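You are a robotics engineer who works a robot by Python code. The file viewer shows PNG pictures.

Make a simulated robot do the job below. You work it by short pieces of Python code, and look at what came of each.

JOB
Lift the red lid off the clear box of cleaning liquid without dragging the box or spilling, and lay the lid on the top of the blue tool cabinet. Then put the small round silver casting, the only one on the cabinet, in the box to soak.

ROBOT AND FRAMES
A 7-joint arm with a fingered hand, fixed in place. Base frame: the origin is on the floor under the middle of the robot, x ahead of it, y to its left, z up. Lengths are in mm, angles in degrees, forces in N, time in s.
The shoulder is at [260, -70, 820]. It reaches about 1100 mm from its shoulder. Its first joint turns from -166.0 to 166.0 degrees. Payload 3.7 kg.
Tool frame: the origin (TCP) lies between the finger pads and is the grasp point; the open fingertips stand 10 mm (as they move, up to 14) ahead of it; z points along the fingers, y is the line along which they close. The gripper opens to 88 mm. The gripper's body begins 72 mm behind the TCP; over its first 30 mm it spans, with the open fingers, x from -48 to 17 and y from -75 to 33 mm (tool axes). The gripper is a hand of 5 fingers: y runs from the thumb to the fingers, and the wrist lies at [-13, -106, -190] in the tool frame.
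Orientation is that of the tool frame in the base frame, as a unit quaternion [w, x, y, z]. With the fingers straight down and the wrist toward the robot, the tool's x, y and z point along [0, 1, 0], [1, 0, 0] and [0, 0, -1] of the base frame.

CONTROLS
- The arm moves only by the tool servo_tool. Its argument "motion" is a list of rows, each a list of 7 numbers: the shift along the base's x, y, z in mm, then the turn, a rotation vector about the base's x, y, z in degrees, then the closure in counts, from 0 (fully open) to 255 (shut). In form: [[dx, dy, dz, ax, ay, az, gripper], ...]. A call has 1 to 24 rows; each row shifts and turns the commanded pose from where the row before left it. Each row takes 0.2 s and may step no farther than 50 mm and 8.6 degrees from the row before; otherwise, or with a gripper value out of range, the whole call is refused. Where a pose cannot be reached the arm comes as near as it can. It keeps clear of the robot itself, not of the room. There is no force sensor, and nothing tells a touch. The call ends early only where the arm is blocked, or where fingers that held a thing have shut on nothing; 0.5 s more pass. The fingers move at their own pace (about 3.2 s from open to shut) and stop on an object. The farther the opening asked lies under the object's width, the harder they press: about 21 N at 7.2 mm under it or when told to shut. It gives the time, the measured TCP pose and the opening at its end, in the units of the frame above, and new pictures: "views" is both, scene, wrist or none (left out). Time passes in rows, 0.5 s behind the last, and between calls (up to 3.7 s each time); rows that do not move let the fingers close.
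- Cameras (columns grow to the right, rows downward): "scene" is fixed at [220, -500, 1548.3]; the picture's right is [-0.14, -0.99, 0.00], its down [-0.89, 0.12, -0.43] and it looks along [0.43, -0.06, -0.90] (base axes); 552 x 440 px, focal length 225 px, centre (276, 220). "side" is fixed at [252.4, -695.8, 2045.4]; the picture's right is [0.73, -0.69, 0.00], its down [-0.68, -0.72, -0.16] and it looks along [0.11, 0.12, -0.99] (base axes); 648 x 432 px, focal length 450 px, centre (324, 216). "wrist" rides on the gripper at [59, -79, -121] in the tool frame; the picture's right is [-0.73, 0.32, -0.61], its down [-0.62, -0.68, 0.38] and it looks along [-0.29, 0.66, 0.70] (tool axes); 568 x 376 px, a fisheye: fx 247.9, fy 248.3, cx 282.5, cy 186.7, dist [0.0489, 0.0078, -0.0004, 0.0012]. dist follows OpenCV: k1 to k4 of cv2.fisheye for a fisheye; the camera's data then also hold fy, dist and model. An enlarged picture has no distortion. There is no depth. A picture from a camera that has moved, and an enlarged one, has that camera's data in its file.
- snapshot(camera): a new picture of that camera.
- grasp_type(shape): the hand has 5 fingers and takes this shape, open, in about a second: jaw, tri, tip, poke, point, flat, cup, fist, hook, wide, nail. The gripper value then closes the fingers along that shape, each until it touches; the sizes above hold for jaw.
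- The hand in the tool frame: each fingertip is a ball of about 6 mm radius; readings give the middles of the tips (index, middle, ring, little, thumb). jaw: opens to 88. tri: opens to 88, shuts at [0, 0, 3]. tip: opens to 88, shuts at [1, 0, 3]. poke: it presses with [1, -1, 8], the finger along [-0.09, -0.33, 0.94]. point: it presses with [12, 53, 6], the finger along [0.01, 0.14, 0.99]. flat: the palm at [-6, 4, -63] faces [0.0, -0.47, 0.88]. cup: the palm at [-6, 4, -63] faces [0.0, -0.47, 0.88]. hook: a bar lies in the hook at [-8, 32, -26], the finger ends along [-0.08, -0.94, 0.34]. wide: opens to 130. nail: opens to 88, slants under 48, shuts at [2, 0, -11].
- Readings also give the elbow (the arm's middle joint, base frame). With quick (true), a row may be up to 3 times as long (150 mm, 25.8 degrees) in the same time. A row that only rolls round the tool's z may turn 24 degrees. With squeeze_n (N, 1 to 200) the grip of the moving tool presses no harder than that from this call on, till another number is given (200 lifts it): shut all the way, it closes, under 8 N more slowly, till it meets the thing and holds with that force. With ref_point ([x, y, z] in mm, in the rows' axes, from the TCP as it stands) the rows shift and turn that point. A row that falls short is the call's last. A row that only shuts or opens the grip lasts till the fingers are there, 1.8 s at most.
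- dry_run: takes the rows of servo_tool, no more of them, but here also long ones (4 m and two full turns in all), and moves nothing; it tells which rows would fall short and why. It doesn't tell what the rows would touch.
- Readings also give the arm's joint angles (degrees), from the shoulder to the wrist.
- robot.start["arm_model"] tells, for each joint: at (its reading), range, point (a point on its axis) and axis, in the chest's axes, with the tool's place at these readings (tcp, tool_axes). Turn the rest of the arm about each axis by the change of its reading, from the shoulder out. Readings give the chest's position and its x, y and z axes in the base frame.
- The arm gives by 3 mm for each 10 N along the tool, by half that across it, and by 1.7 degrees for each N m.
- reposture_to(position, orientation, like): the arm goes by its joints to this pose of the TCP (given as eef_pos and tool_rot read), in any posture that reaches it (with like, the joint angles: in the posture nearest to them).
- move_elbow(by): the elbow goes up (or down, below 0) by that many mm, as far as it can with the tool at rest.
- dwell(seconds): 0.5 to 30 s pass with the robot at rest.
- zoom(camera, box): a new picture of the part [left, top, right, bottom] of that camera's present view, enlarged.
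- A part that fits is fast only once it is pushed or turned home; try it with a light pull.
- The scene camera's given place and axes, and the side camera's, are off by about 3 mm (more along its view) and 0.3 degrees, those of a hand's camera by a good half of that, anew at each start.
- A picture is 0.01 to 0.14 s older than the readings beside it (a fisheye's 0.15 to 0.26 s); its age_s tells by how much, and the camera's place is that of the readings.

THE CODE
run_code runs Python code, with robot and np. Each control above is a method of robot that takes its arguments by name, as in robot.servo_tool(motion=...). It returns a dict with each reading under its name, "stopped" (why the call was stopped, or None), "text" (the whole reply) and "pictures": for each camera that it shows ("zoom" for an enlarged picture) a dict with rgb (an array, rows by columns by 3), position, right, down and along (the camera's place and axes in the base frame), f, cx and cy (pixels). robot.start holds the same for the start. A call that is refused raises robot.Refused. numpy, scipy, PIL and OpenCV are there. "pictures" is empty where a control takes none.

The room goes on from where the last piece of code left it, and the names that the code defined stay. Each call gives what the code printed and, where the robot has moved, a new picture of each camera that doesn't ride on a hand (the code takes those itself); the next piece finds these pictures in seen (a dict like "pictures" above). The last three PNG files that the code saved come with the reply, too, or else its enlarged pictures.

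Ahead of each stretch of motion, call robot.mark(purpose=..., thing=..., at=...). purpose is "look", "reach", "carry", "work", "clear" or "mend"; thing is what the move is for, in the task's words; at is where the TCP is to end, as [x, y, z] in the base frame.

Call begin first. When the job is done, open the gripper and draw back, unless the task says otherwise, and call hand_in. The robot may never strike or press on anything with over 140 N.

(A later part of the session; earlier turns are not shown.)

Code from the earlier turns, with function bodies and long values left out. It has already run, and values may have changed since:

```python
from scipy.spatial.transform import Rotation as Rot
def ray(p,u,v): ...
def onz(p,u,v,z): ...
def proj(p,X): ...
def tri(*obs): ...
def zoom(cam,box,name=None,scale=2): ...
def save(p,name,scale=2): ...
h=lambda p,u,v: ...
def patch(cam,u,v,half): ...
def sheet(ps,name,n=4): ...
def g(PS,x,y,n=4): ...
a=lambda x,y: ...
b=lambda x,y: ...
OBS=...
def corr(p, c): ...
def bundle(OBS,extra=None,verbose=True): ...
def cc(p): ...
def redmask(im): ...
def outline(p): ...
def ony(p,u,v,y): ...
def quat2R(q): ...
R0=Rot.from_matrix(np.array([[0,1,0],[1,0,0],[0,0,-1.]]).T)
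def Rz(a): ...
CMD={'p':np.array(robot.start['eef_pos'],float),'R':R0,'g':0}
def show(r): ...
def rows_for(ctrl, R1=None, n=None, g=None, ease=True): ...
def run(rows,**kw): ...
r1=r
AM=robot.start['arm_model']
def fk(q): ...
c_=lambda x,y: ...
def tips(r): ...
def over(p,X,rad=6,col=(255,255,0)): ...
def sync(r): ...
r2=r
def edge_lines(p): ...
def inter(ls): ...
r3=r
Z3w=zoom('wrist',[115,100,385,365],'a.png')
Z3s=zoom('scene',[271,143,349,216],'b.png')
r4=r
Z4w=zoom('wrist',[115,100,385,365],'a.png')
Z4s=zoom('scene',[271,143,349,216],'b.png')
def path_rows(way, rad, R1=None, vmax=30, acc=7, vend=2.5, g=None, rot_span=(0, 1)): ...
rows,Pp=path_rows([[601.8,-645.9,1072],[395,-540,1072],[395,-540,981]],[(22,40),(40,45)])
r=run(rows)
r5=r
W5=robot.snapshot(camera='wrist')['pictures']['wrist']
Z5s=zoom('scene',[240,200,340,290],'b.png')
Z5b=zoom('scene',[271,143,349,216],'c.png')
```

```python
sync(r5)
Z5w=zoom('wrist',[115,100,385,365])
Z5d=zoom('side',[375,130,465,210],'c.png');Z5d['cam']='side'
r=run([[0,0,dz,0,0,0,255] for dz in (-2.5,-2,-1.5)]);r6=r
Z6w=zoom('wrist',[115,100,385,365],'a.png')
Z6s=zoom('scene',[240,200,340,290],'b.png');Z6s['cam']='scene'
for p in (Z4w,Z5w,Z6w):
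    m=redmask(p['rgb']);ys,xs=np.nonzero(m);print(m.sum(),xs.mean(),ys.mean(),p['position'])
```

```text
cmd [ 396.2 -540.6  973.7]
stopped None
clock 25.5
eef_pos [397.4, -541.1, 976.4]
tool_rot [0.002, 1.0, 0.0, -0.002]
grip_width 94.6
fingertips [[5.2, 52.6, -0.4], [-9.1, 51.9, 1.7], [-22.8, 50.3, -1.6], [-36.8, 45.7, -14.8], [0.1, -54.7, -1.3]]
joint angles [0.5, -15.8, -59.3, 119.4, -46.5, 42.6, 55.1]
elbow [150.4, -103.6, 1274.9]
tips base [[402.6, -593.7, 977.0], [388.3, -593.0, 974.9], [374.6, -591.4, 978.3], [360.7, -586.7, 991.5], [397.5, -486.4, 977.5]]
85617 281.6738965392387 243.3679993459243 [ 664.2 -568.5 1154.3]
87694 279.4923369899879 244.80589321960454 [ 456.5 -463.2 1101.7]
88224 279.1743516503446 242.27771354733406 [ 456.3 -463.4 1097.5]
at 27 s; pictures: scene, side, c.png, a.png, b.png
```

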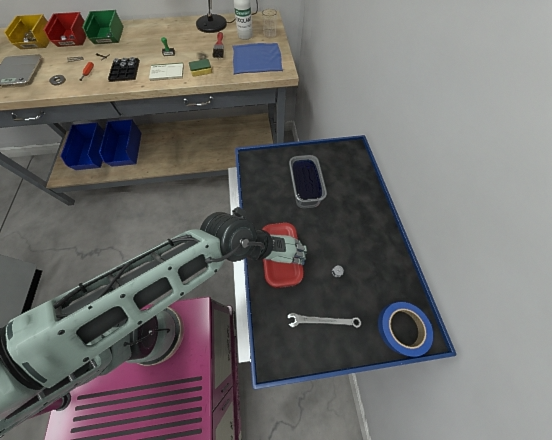

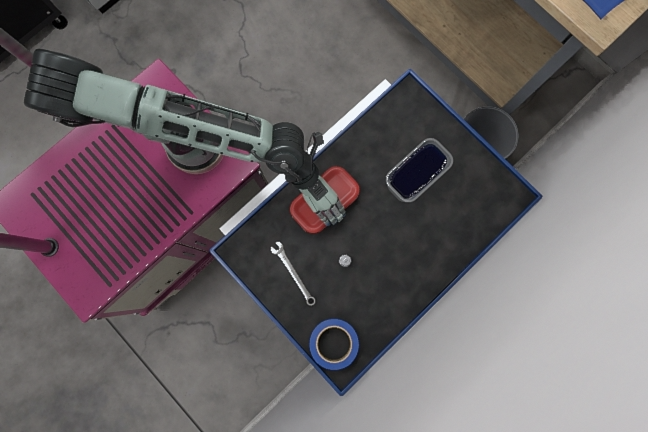

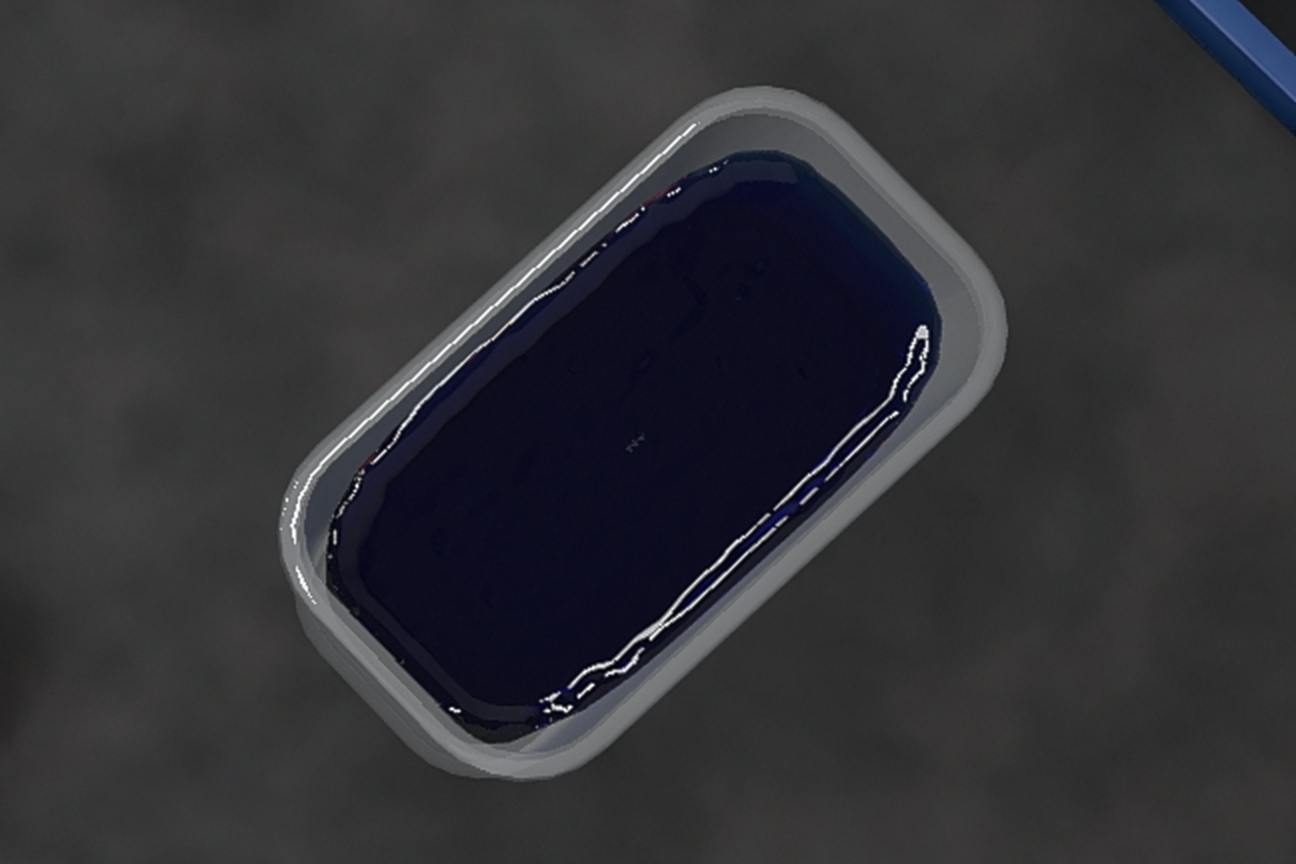

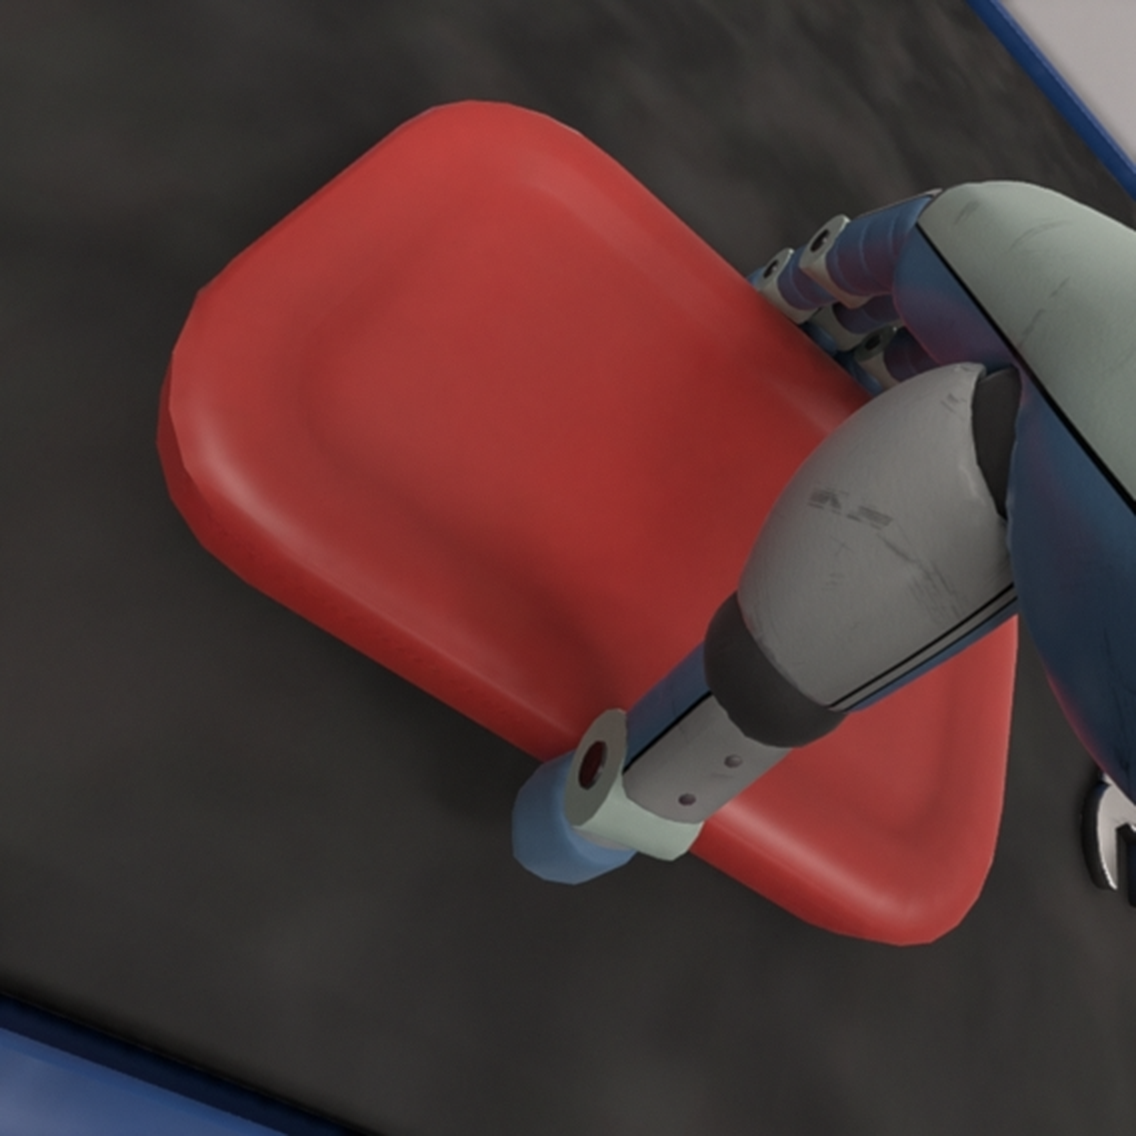

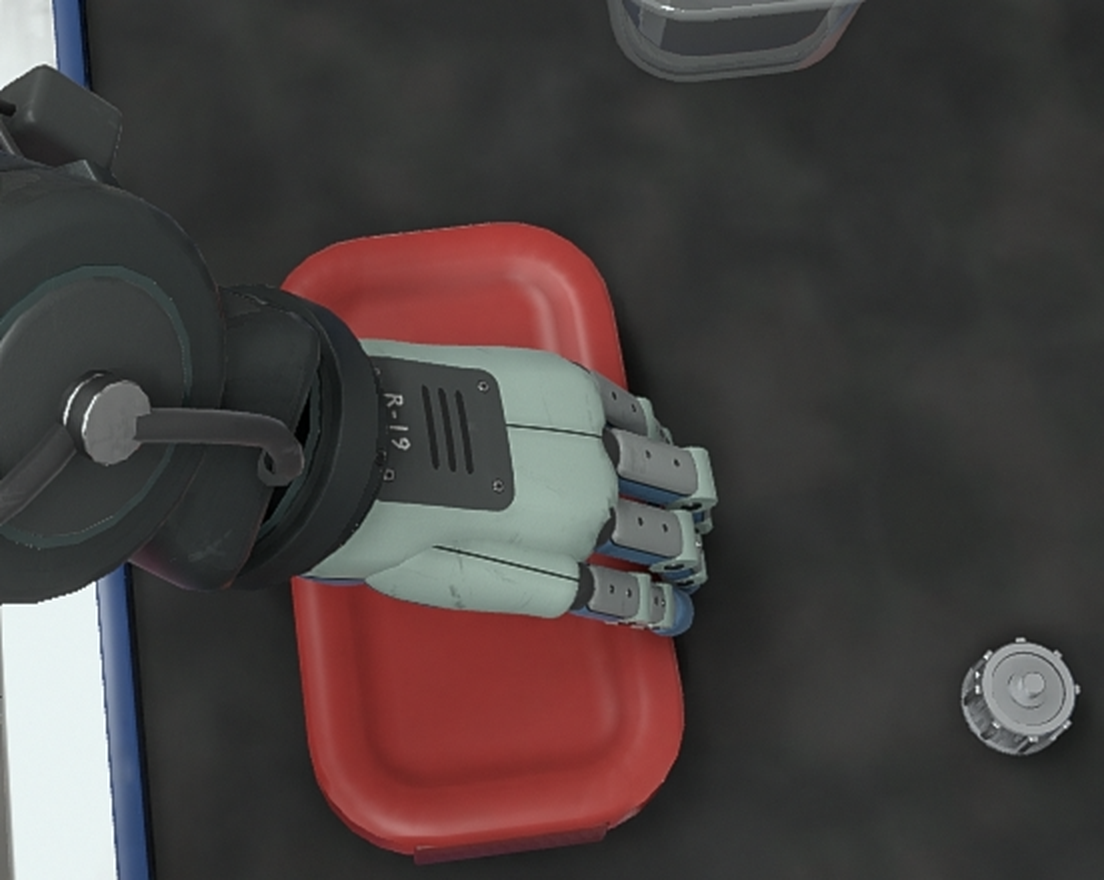

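```python
sync(r6);CMD['p'][2]=975
RC=Rz(-7)*R0
robot.mark(purpose='clear',thing='red lid',at=[397,-541,1010])
r=run([[0,0,0,0,0,0,35]]+[[0,0,dz,0,0,0,35] for dz in (4,9,12,10)])
print(r['stopped'])
assert r['grip_width']>104 and r['eef_pos'][2]>1005
sync(r)
robot.mark(purpose='reach',thing='silver casting',at=[331,-678,1030])
rows=rows_for([[380,-575,1050],[331,-678,1055],[331,-678,1030]],RC,n=15)
print(np.abs(np.array(rows)).max(0))
r=run(rows)
r=robot.grasp_type(shape='tri');show(r);r7=r;CMD['g']=0
W7=robot.snapshot(camera='wrist')['pictures']['wrist'];W7['cam']='wrist';W7['view']=7;save(W7,'a.png',3)
Z7s=zoom('scene',[250,200,400,320],'b.png');Z7s['cam']='scene'
```

```text
cmd [ 397.4 -541.1 1010. ]
stopped None
clock 30.0
eef_pos [396.4, -541.1, 1010.0]
tool_rot [0.001, 1.0, 0.0, -0.001]
grip_width 110.2
fingertips [[5.5, 61.9, -4.7], [-8.7, 61.8, -4.1], [-22.8, 62.9, -7.1], [-36.6, 57.4, -24.3], [-0.3, -63.3, -6.0]]
joint angles [-0.3, -17.9, -57.4, 115.6, -45.7, 48.3, 53.4]
elbow [138.6, -108.9, 1270.3]
tips base [[401.9, -603.0, 1014.8], [387.7, -602.9, 1014.2], [373.6, -604.0, 1017.3], [359.8, -598.5, 1034.5], [396.1, -477.8, 1015.9]]
None
[ 6.70131599 14.04316953  5.41555501  0.          0.          7.89023017
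 35.        ]
cmd [ 331. -678. 1030.]
stopped None
clock 33.6
eef_pos [330.0, -679.8, 1029.1]
tool_rot [-0.001, 0.75, 0.662, 0.002]
grip_width 110.2
fingertips [[5.5, 61.9, -4.7], [-8.7, 61.8, -4.1], [-22.8, 62.9, -7.1], [-36.6, 57.4, -24.3], [-0.3, -63.3, -6.0]]
joint angles [-42.8, -60.9, -72.1, 80.1, -39.2, 81.3, -37.8]
elbow [-8.5, -369.9, 1056.7]
tips base [[392.1, -682.0, 1033.9], [390.2, -696.1, 1033.2], [389.6, -710.3, 1036.2], [382.4, -723.3, 1053.3], [267.1, -672.3, 1035.0]]
stopped None
clock 34.8
eef_pos [330.2, -679.6, 1029.3]
tool_rot [0.0, 0.75, 0.661, 0.001]
grip_width 81.6
fingertips [[8.0, 50.5, 1.6], [-7.5, 51.5, 3.4], [-21.0, -5.5, -41.7], [-30.8, -7.0, -45.7], [2.0, -50.5, 1.6]]
joint angles [-42.8, -60.9, -72.1, 80.1, -39.2, 81.2, -37.7]
elbow [-7.1, -372.8, 1056.5]
tips base [[381.3, -678.0, 1027.8], [380.4, -693.5, 1026.0], [322.0, -699.8, 1071.0], [319.3, -709.3, 1074.9], [280.4, -671.3, 1027.6]]
at 37 s; pictures: scene, side, a.png, b.png
```

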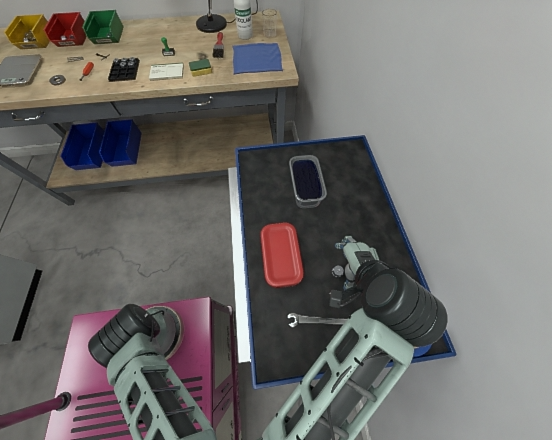

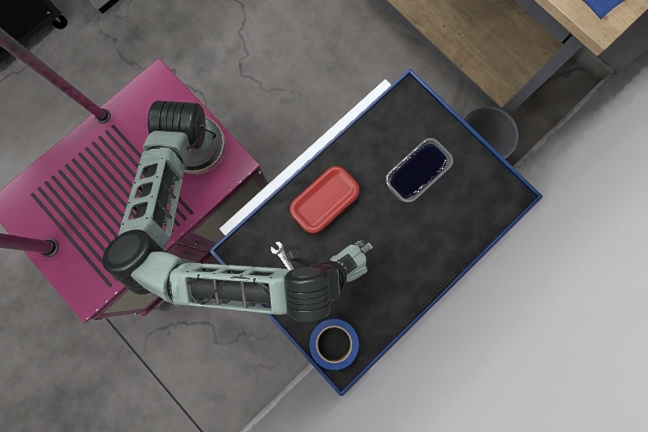

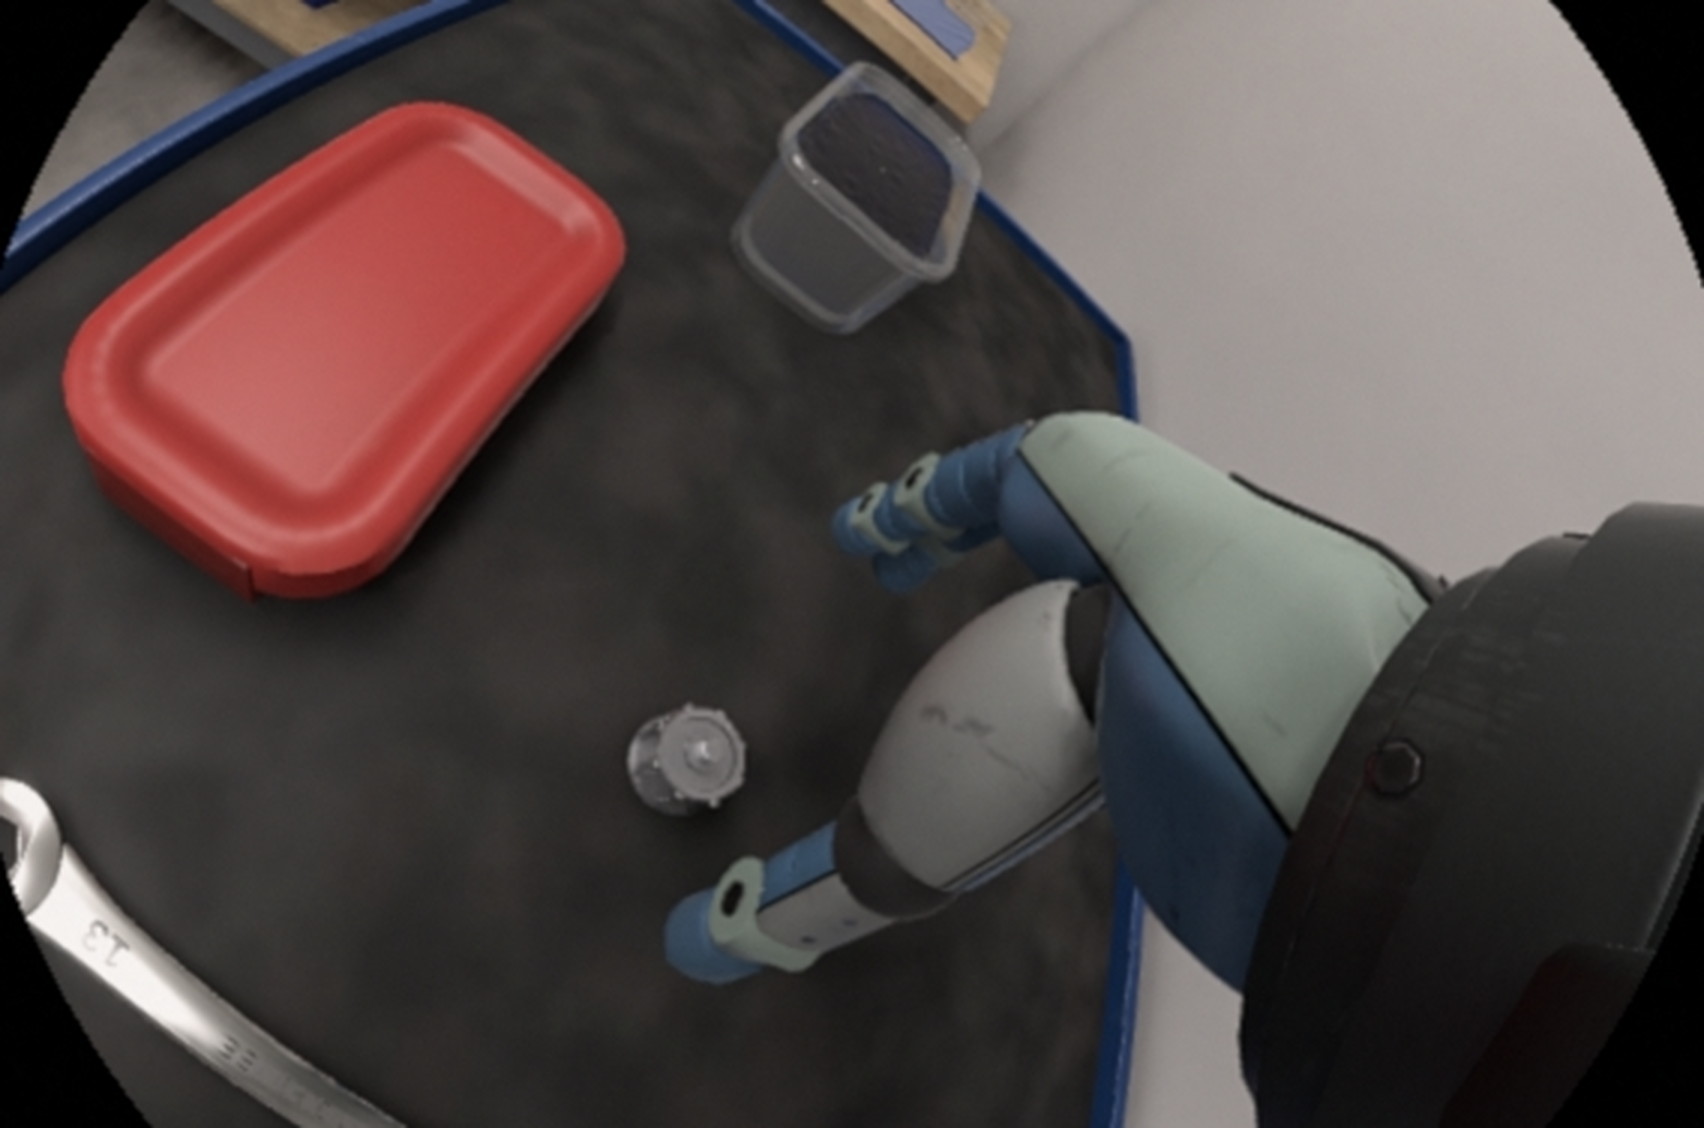

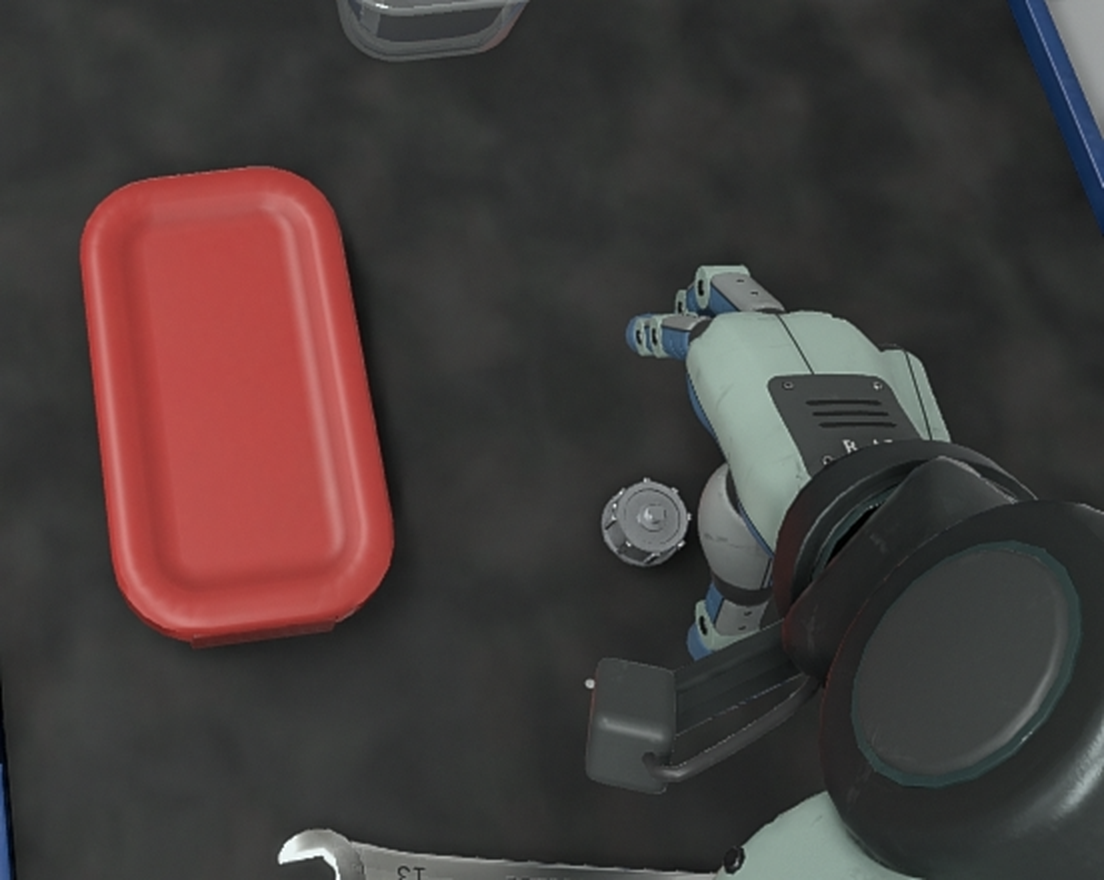

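```python
PD=[patch('wrist',230,253,28),patch('wrist',374,116,15)]
for p in PD:p['view']=7
sheet(PD,'a.png',n=4)
Z7w=zoom('wrist',[235,12,340,117],'b.png');Z7w['cam']='wrist';Z7w['view']=7
d=robot.dry_run(motion=[[0,0,-53,0,0,0,0],[0,0,90,0,0,0,0],[270,35,0,0,0,0,0],[0,0,-65,0,0,0,0]]);print({k:v for k,v in d.items() if k!='pictures'})
CH=np.array(robot.start['chest position'])
def chain(q):
    Rm=np.eye(3);t=np.zeros(3);pts=[];axs=[]
    for i in range(7):
        c=np.array(AM['point'][i]);a_=np.array(AM['axis'][i])
        pts.append(Rm@c+t+CH);axs.append(Rm@a_)
        Ri=Rot.from_rotvec(a_*(q[i]-AM['at'][i]),degrees=True).as_matrix()
        t=t+Rm@(c-Ri@c);Rm=Rm@Ri
    return np.array(pts),np.array(axs),Rm@np.array(AM['tcp'])+t+CH,Rm@np.array(AM['tool_axes']).T
def sim(q,dp,dr,Wt=np.ones(7),n=60):
    q=np.array(q,float)
    for k in range(n):
        pts,axs,p,Rm=chain(q);J=np.vstack([np.cross(axs,p-pts).T/1000,axs.T])
        Wi=np.diag(1/np.array(Wt));q+=np.degrees(Wi@J.T@np.linalg.solve(J@Wi@J.T,np.r_[np.array(dp)/1000,np.radians(dr)]/n))
    return q
for ra,rb,yaw in [(robot.start,r1,-90),(r1,r2,0),(r4,r5,0),(r6,r7,83)]:
    q=sim(ra['joint angles'],np.array(rb['eef_pos'])-ra['eef_pos'],[0,0,yaw]);print(q.round(1),chain(q)[0][3].round(),'real',rb['joint angles'],rb['elbow'])
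for yaw in (0,-30,-45,-80):
    q=r7['joint angles']
    for dp,dr in [([0,0,-53],0),([0,0,90],0),([270,35,0],yaw),([0,0,-65],0)]:
        q=sim(q,dp,[0,0,dr]);print(yaw,q.round(1),chain(q)[0][3].round())
```

```text
{'stopped': None, 'text': 'every row is in reach\nfingertips at the last pose, as now bent (base frame): [[650.0, -641.0, 1000.0], [649.0, -656.0, 999.0], [592.0, -663.0, 1047.0], [590.0, -673.0, 1053.0], [551.0, -637.0, 1000.0]]', 'every row is in reach': '', 'fingertips at the last pose, as now bent (base frame)': [[650.0, -641.0, 1000.0], [649.0, -656.0, 999.0], [592.0, -663.0, 1047.0], [590.0, -673.0, 1053.0], [551.0, -637.0, 1000.0]]}
[ 18.9  18.2 -49.   82.3  -3.6  51.6  28.8] [ 412. -155. 1254.] real [10.5, 23.1, -63.8, 81.6, 7.7, 52.6, 21.4] [451.8, -142.4, 1240.3]
[ 10.9  25.  -62.5  87.6   9.2  45.5  21.5] [ 463. -146. 1235.] real [11.0, 24.9, -62.2, 87.5, 8.8, 45.6, 21.8] [463.3, -147.3, 1237.1]
[ -48.1   12.4 -127.6  119.4    3.5   31.7   10.7] [ 335.  -36. 1281.] real [0.1, -16.0, -59.3, 118.9, -46.1, 43.6, 54.7] [154.3, -104.8, 1273.5]
[-42.8 -61.3 -72.7  80.  -38.9  80.9 -38.6] [  -9. -372. 1055.] real [-42.8, -60.9, -72.1, 80.1, -39.2, 81.2, -37.7] [-7.1, -372.8, 1056.5]
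0 [-41.  -64.  -73.9  86.2 -41.4  76.5 -37.5] [ -26. -371. 1035.]
0 [-44.4 -58.7 -71.2  75.2 -37.9  84.7 -37.9] [   8. -372. 1074.]
0 [-69.2 -52.1 -80.9  73.5 -41.   72.5 -21.6] [ 169. -424. 1112.]
0 [-66.5 -55.  -82.5  81.9 -43.3  65.6 -20.3] [ 147. -433. 1092.]
-30 [-41.  -64.  -73.9  86.2 -41.4  76.5 -37.5] [ -26. -371. 1035.]
-30 [-44.4 -58.7 -71.2  75.2 -37.9  84.7 -37.9] [   8. -372. 1074.]
-30 [-64.5 -40.1 -89.3  81.8 -45.2  59.6   7.9] [ 169. -358. 1177.]
-30 [-62.9 -41.6 -91.7  89.9 -48.1  52.1  10.9] [ 156. -365. 1168.]
-45 [-41.  -64.  -73.9  86.2 -41.4  76.5 -37.5] [ -26. -371. 1035.]
-45 [-44.4 -58.7 -71.2  75.2 -37.9  84.7 -37.9] [   8. -372. 1074.]
-45 [-65.1 -33.4 -95.4  84.1 -47.2  56.9  23.4] [ 189. -323. 1207.]
-45 [-64.2 -34.2 -98.2  92.  -50.4  49.2  27.6] [ 181. -328. 1202.]
-80 [-41.  -64.  -73.9  86.2 -41.4  76.5 -37.5] [ -26. -371. 1035.]
-80 [-44.4 -58.7 -71.2  75.2 -37.9  84.7 -37.9] [   8. -372. 1074.]
-80 [ -77.   -24.1 -111.9   83.7  -54.6   64.8   59.7] [ 252. -278. 1239.]
-80 [ -76.9  -24.9 -114.    91.6  -58.2   58.3   66.1] [ 249. -284. 1236.]
at 43 s; pictures: scene, side, a.png, b.png
```

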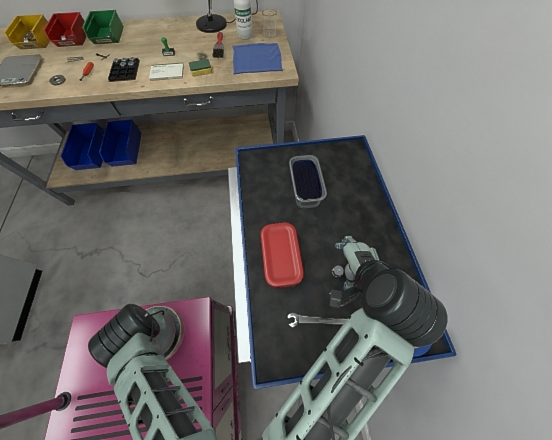

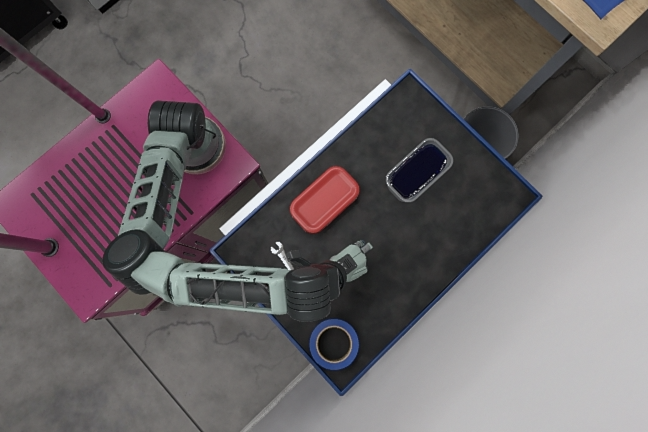

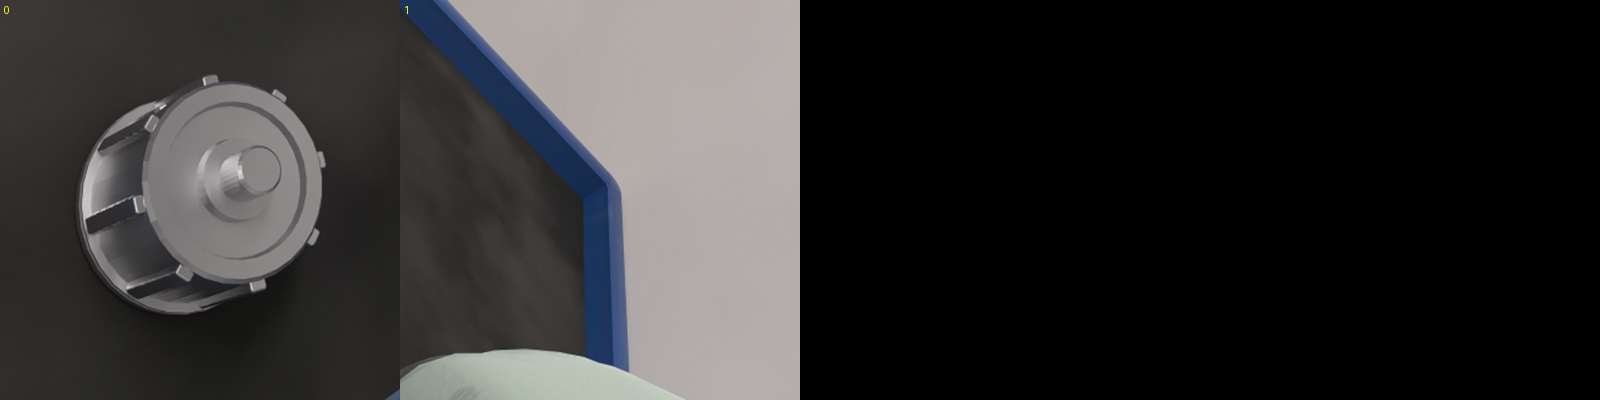

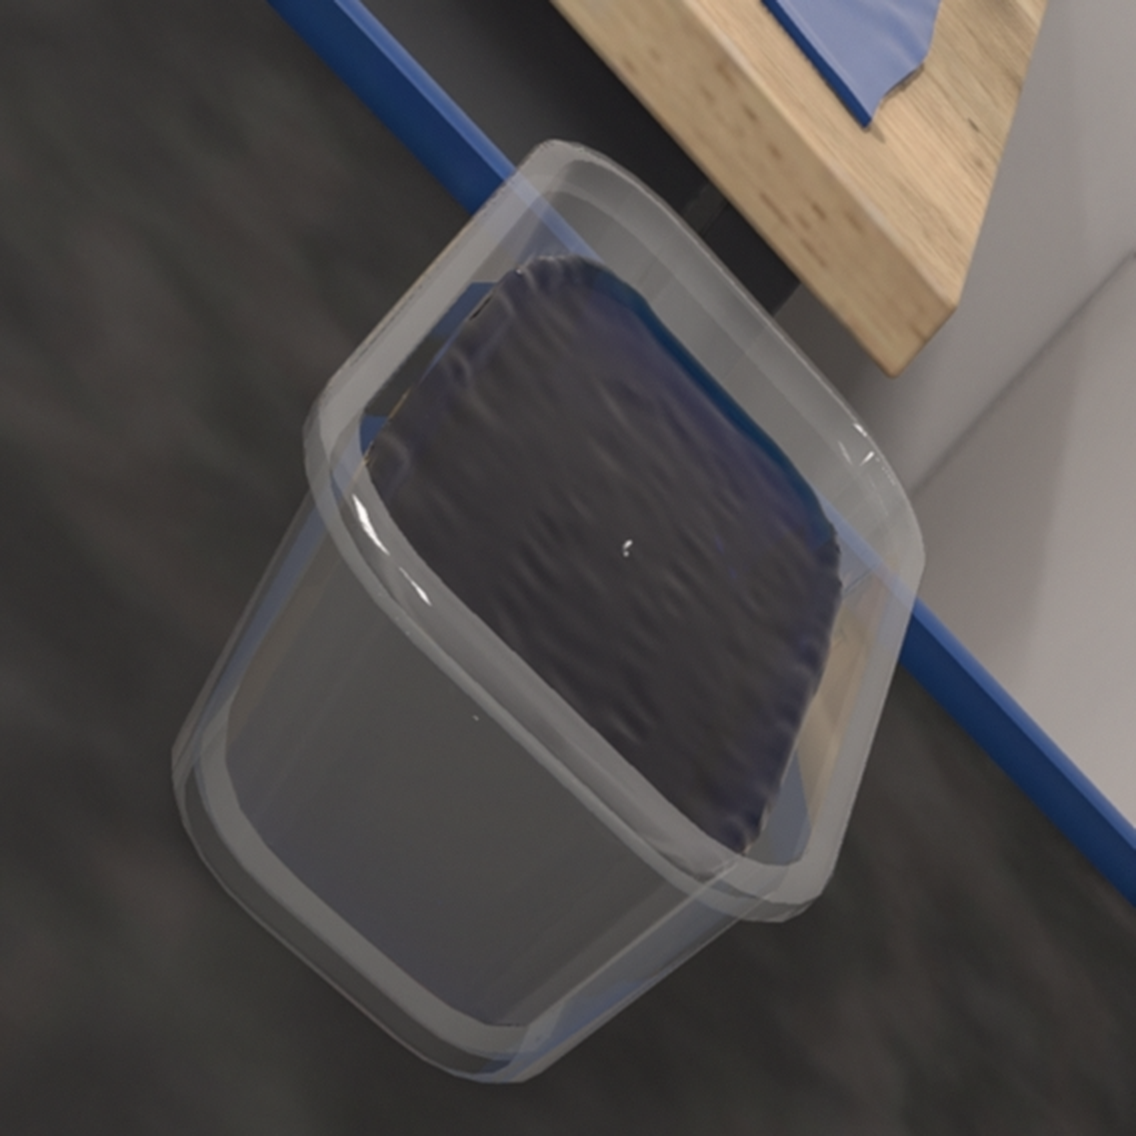

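```python
d_=lambda x,y:g(PD,x,y)
print('pre',onz(cc(PD[0]),260,169,984.2),onz(cc(PD[0]),235,182,978.5))
OBS['cast_top'].append(d_(260,169));OBS['cast_disc'].append(d_(235,182));OBS['c1'].append(d_(607,185));OBS['m1'].append(d_(583,199))
C,V,P=bundle(OBS,verbose=False)
print(C,V,{k:P[k].round(1) for k in ('cast_top','cast_disc','m1','fTL','fBL')})
for p in (Z5b,Z5d): pass
print('liquid mark',tri(h(cc(Z7w),627,547),h(cc(Z5d),635,443),h(cc(Z5b),518,458)))
q=cc(Z5d)
for nm,(u,v) in dict(outL=(520,258),inL=(535,280),outR=(780,590),inR=(765,568),outFar=(900,182),inFar=(880,200),inNear=(395,678)).items(): print(nm,onz(q,u/2,v/2,1020).round(1))
def onx(p,u,v,x):
    o,d=ray(p,u,v); return o+d*(x-o[0])/d[0]
print('far rim',onx(cc(Z7w),760/2,300/2,679),'far liquid',onx(cc(Z7w),735/2,405/2,668))
```

```text
pre [ 332.18958426 -681.00758364  984.2       ] [ 331.60869339 -680.80008709  978.5       ]
{'scene': array([ 1.4398775 , -0.70788906, -4.51196406,  0.24918541,  0.12706779,
       -0.14563946]), 'side': array([-0.40555312, -0.62634016,  3.90370959, -0.03435515, -0.18483405,
       -0.09418505]), 'wrist': array([ 0.4189361 , -0.97709245,  2.64280582,  0.15305699,  0.08120907,
       -0.12905948])} {0: array([ 0.08604407, -0.08046016,  0.0702026 ,  0.00601356, -0.01599596,
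       -0.01120207]), 1: array([ 0.05088466, -0.00284881,  0.05624723,  0.01776743,  0.01310409,
       -0.02132213]), 7: array([-0.10779424,  0.01684671, -0.06645489, -0.00620459,  0.01273948,
        0.01729349])} {'cast_top': array([ 331.7, -680.2,  984.9]), 'cast_disc': array([ 331.5, -680.2,  978.7]), 'm1': array([ 780.1, -888.3,  959.8]), 'fTL': array([ 515.4, -624. , 1023. ]), 'fBL': array([ 514.9, -623.5, 1002.7])}
liquid mark (array([ 598.7, -646.6, 1008.2]), [1.1, 2.1, 2.9])
outL [ 608.1 -600.7 1020. ]
inL [ 607.  -606.4 1020. ]
outR [ 596.6 -691.4 1020. ]
inR [ 597.7 -685.8 1020. ]
outFar [ 680.5 -645.3 1020. ]
inFar [ 674.4 -645.1 1020. ]
inNear [ 522.7 -648.5 1020. ]
far rim [ 679.         -645.49650463 1021.77237113] far liquid [ 668.         -652.21491005 1010.94596803]
at 43 s; pictures: none, as the robot has not moved
```

```python
sync(r7)
robot.mark(purpose='reach',thing='silver casting',at=[331.6,-680.8,979])
r=run(rows_for([[331.6,-680.8,1005],[331.6,-680.8,979]],n=8,g=130));r8=r
Z8w=zoom('wrist',[190,170,340,320],'a.png');Z8w['cam']='wrist';Z8w['view']=8
Z8s=zoom('scene',[307,247,367,295],'b.png');Z8s['cam']='scene'
```

```text
cmd [ 331.6 -680.8  979. ]
stopped None
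clock 45.6
eef_pos [330.5, -678.1, 978.8]
tool_rot [0.0, 0.75, 0.661, 0.001]
grip_width 42.6
fingertips [[7.2, 27.4, 3.4], [-6.9, 27.5, 3.2], [-21.5, -5.4, -46.2], [-31.3, -7.1, -50.4], [0.0, -27.7, 2.1]]
joint angles [-41.0, -63.6, -74.1, 86.0, -41.0, 76.5, -37.6]
elbow [-26.0, -367.1, 1039.2]
tips base [[358.6, -674.4, 975.4], [356.9, -688.4, 975.6], [322.4, -698.8, 1025.0], [319.4, -708.3, 1029.1], [303.0, -674.6, 976.7]]
at 47 s; pictures: scene, side, a.png, b.png
```

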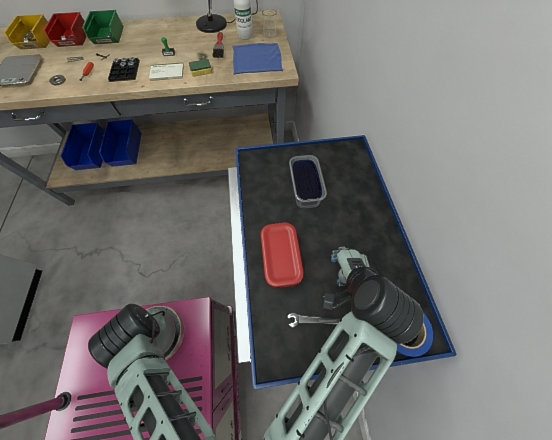

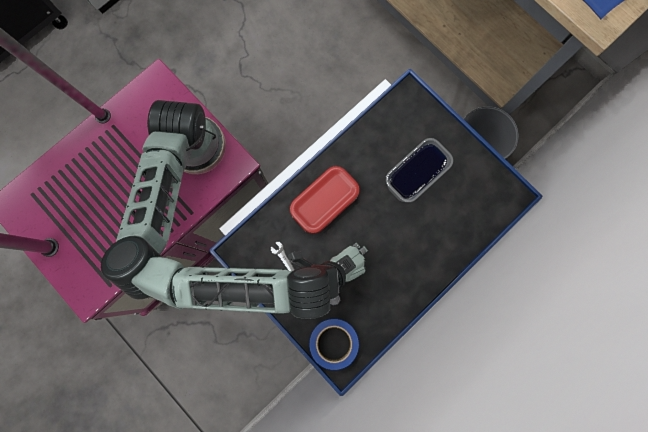

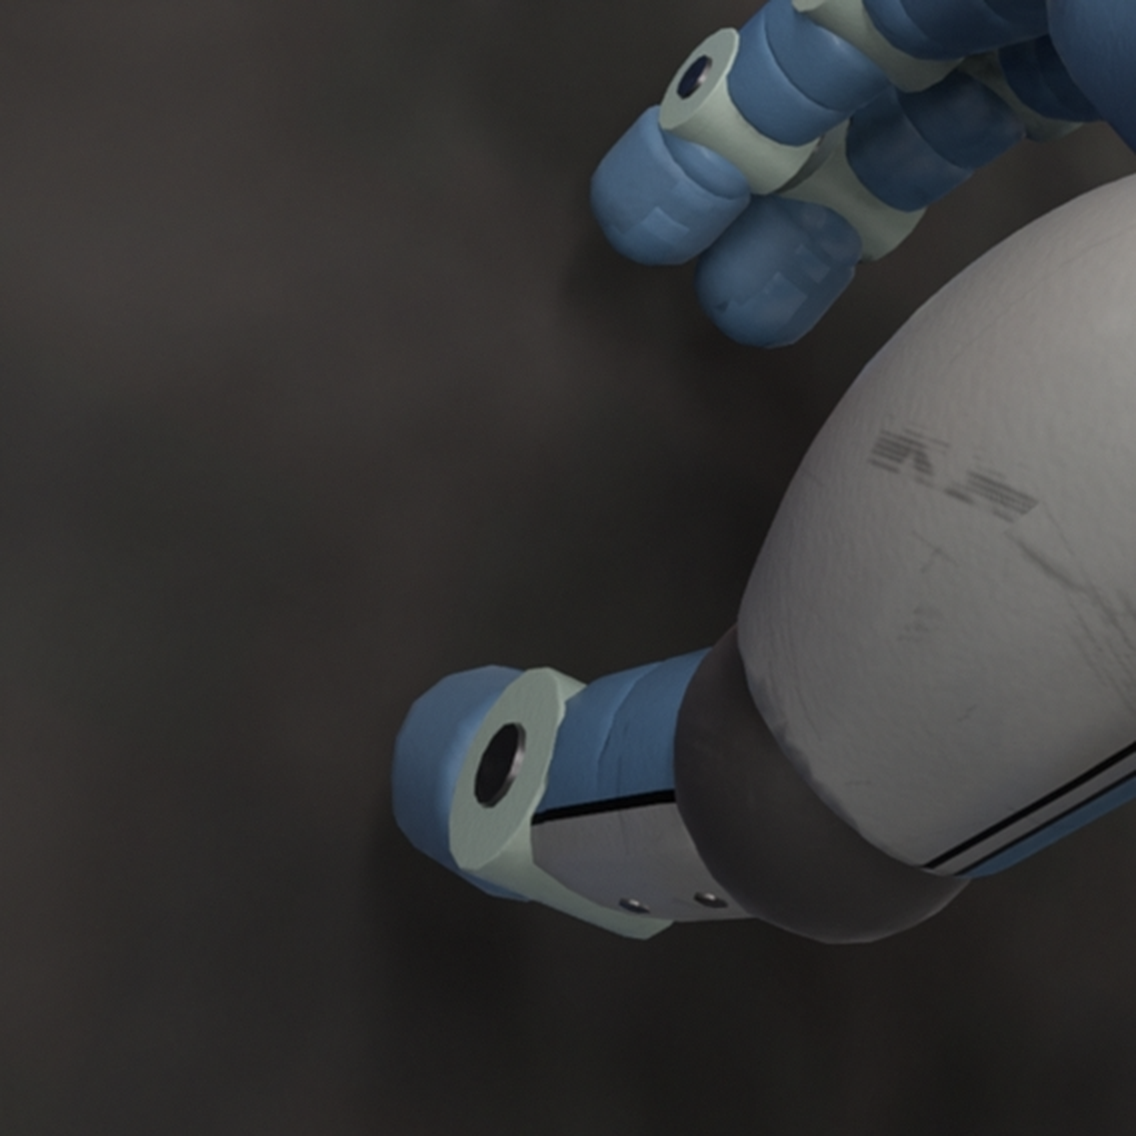

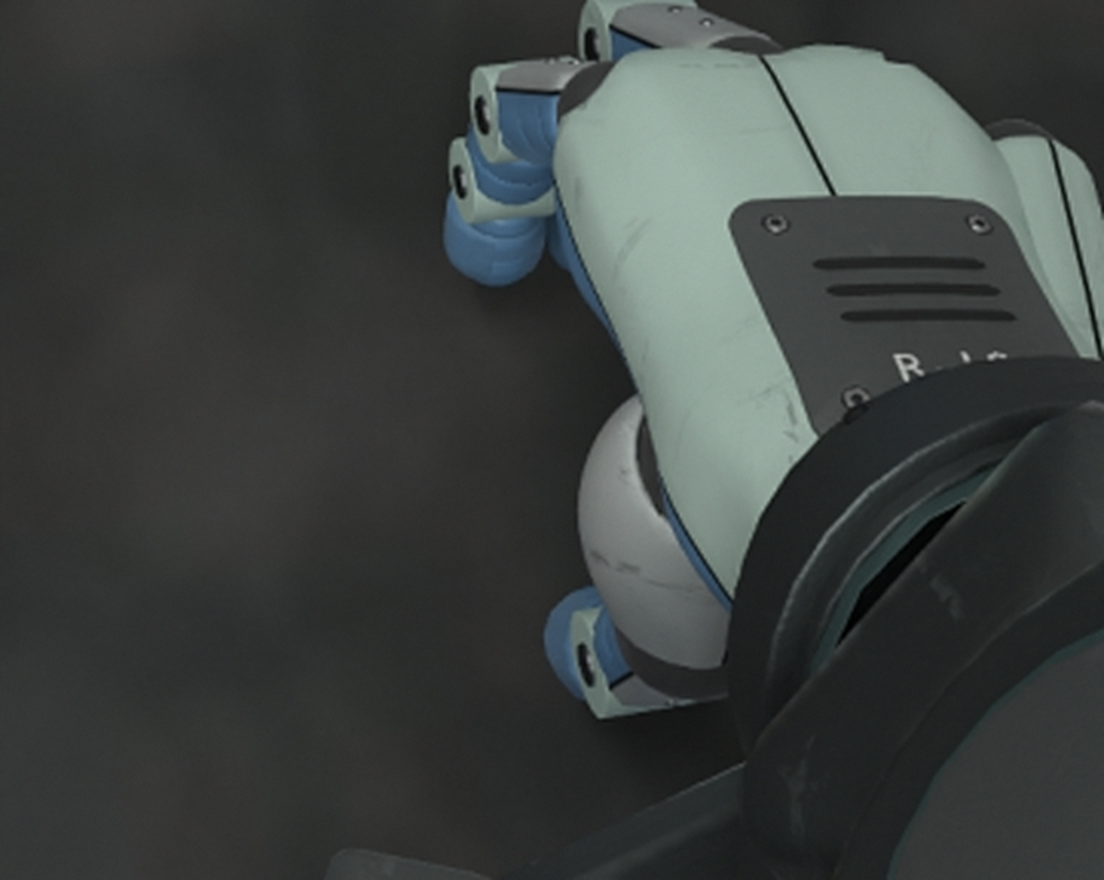

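```python
W8=robot.snapshot(camera='wrist')['pictures']['wrist'];W8['cam']='wrist';W8['view']=8;save(over(W8,[[331.6,-680.2,970]],14),'a.png',3)
Z8s2=zoom('scene',[215,125,475,400],'b.png',3);Z8s2['cam']='scene'
Z8d=zoom('side',[195,55,555,410],'c.png',3);Z8d['cam']='side'
```

```text
at 54 s; pictures: a.png, b.png, c.png
```

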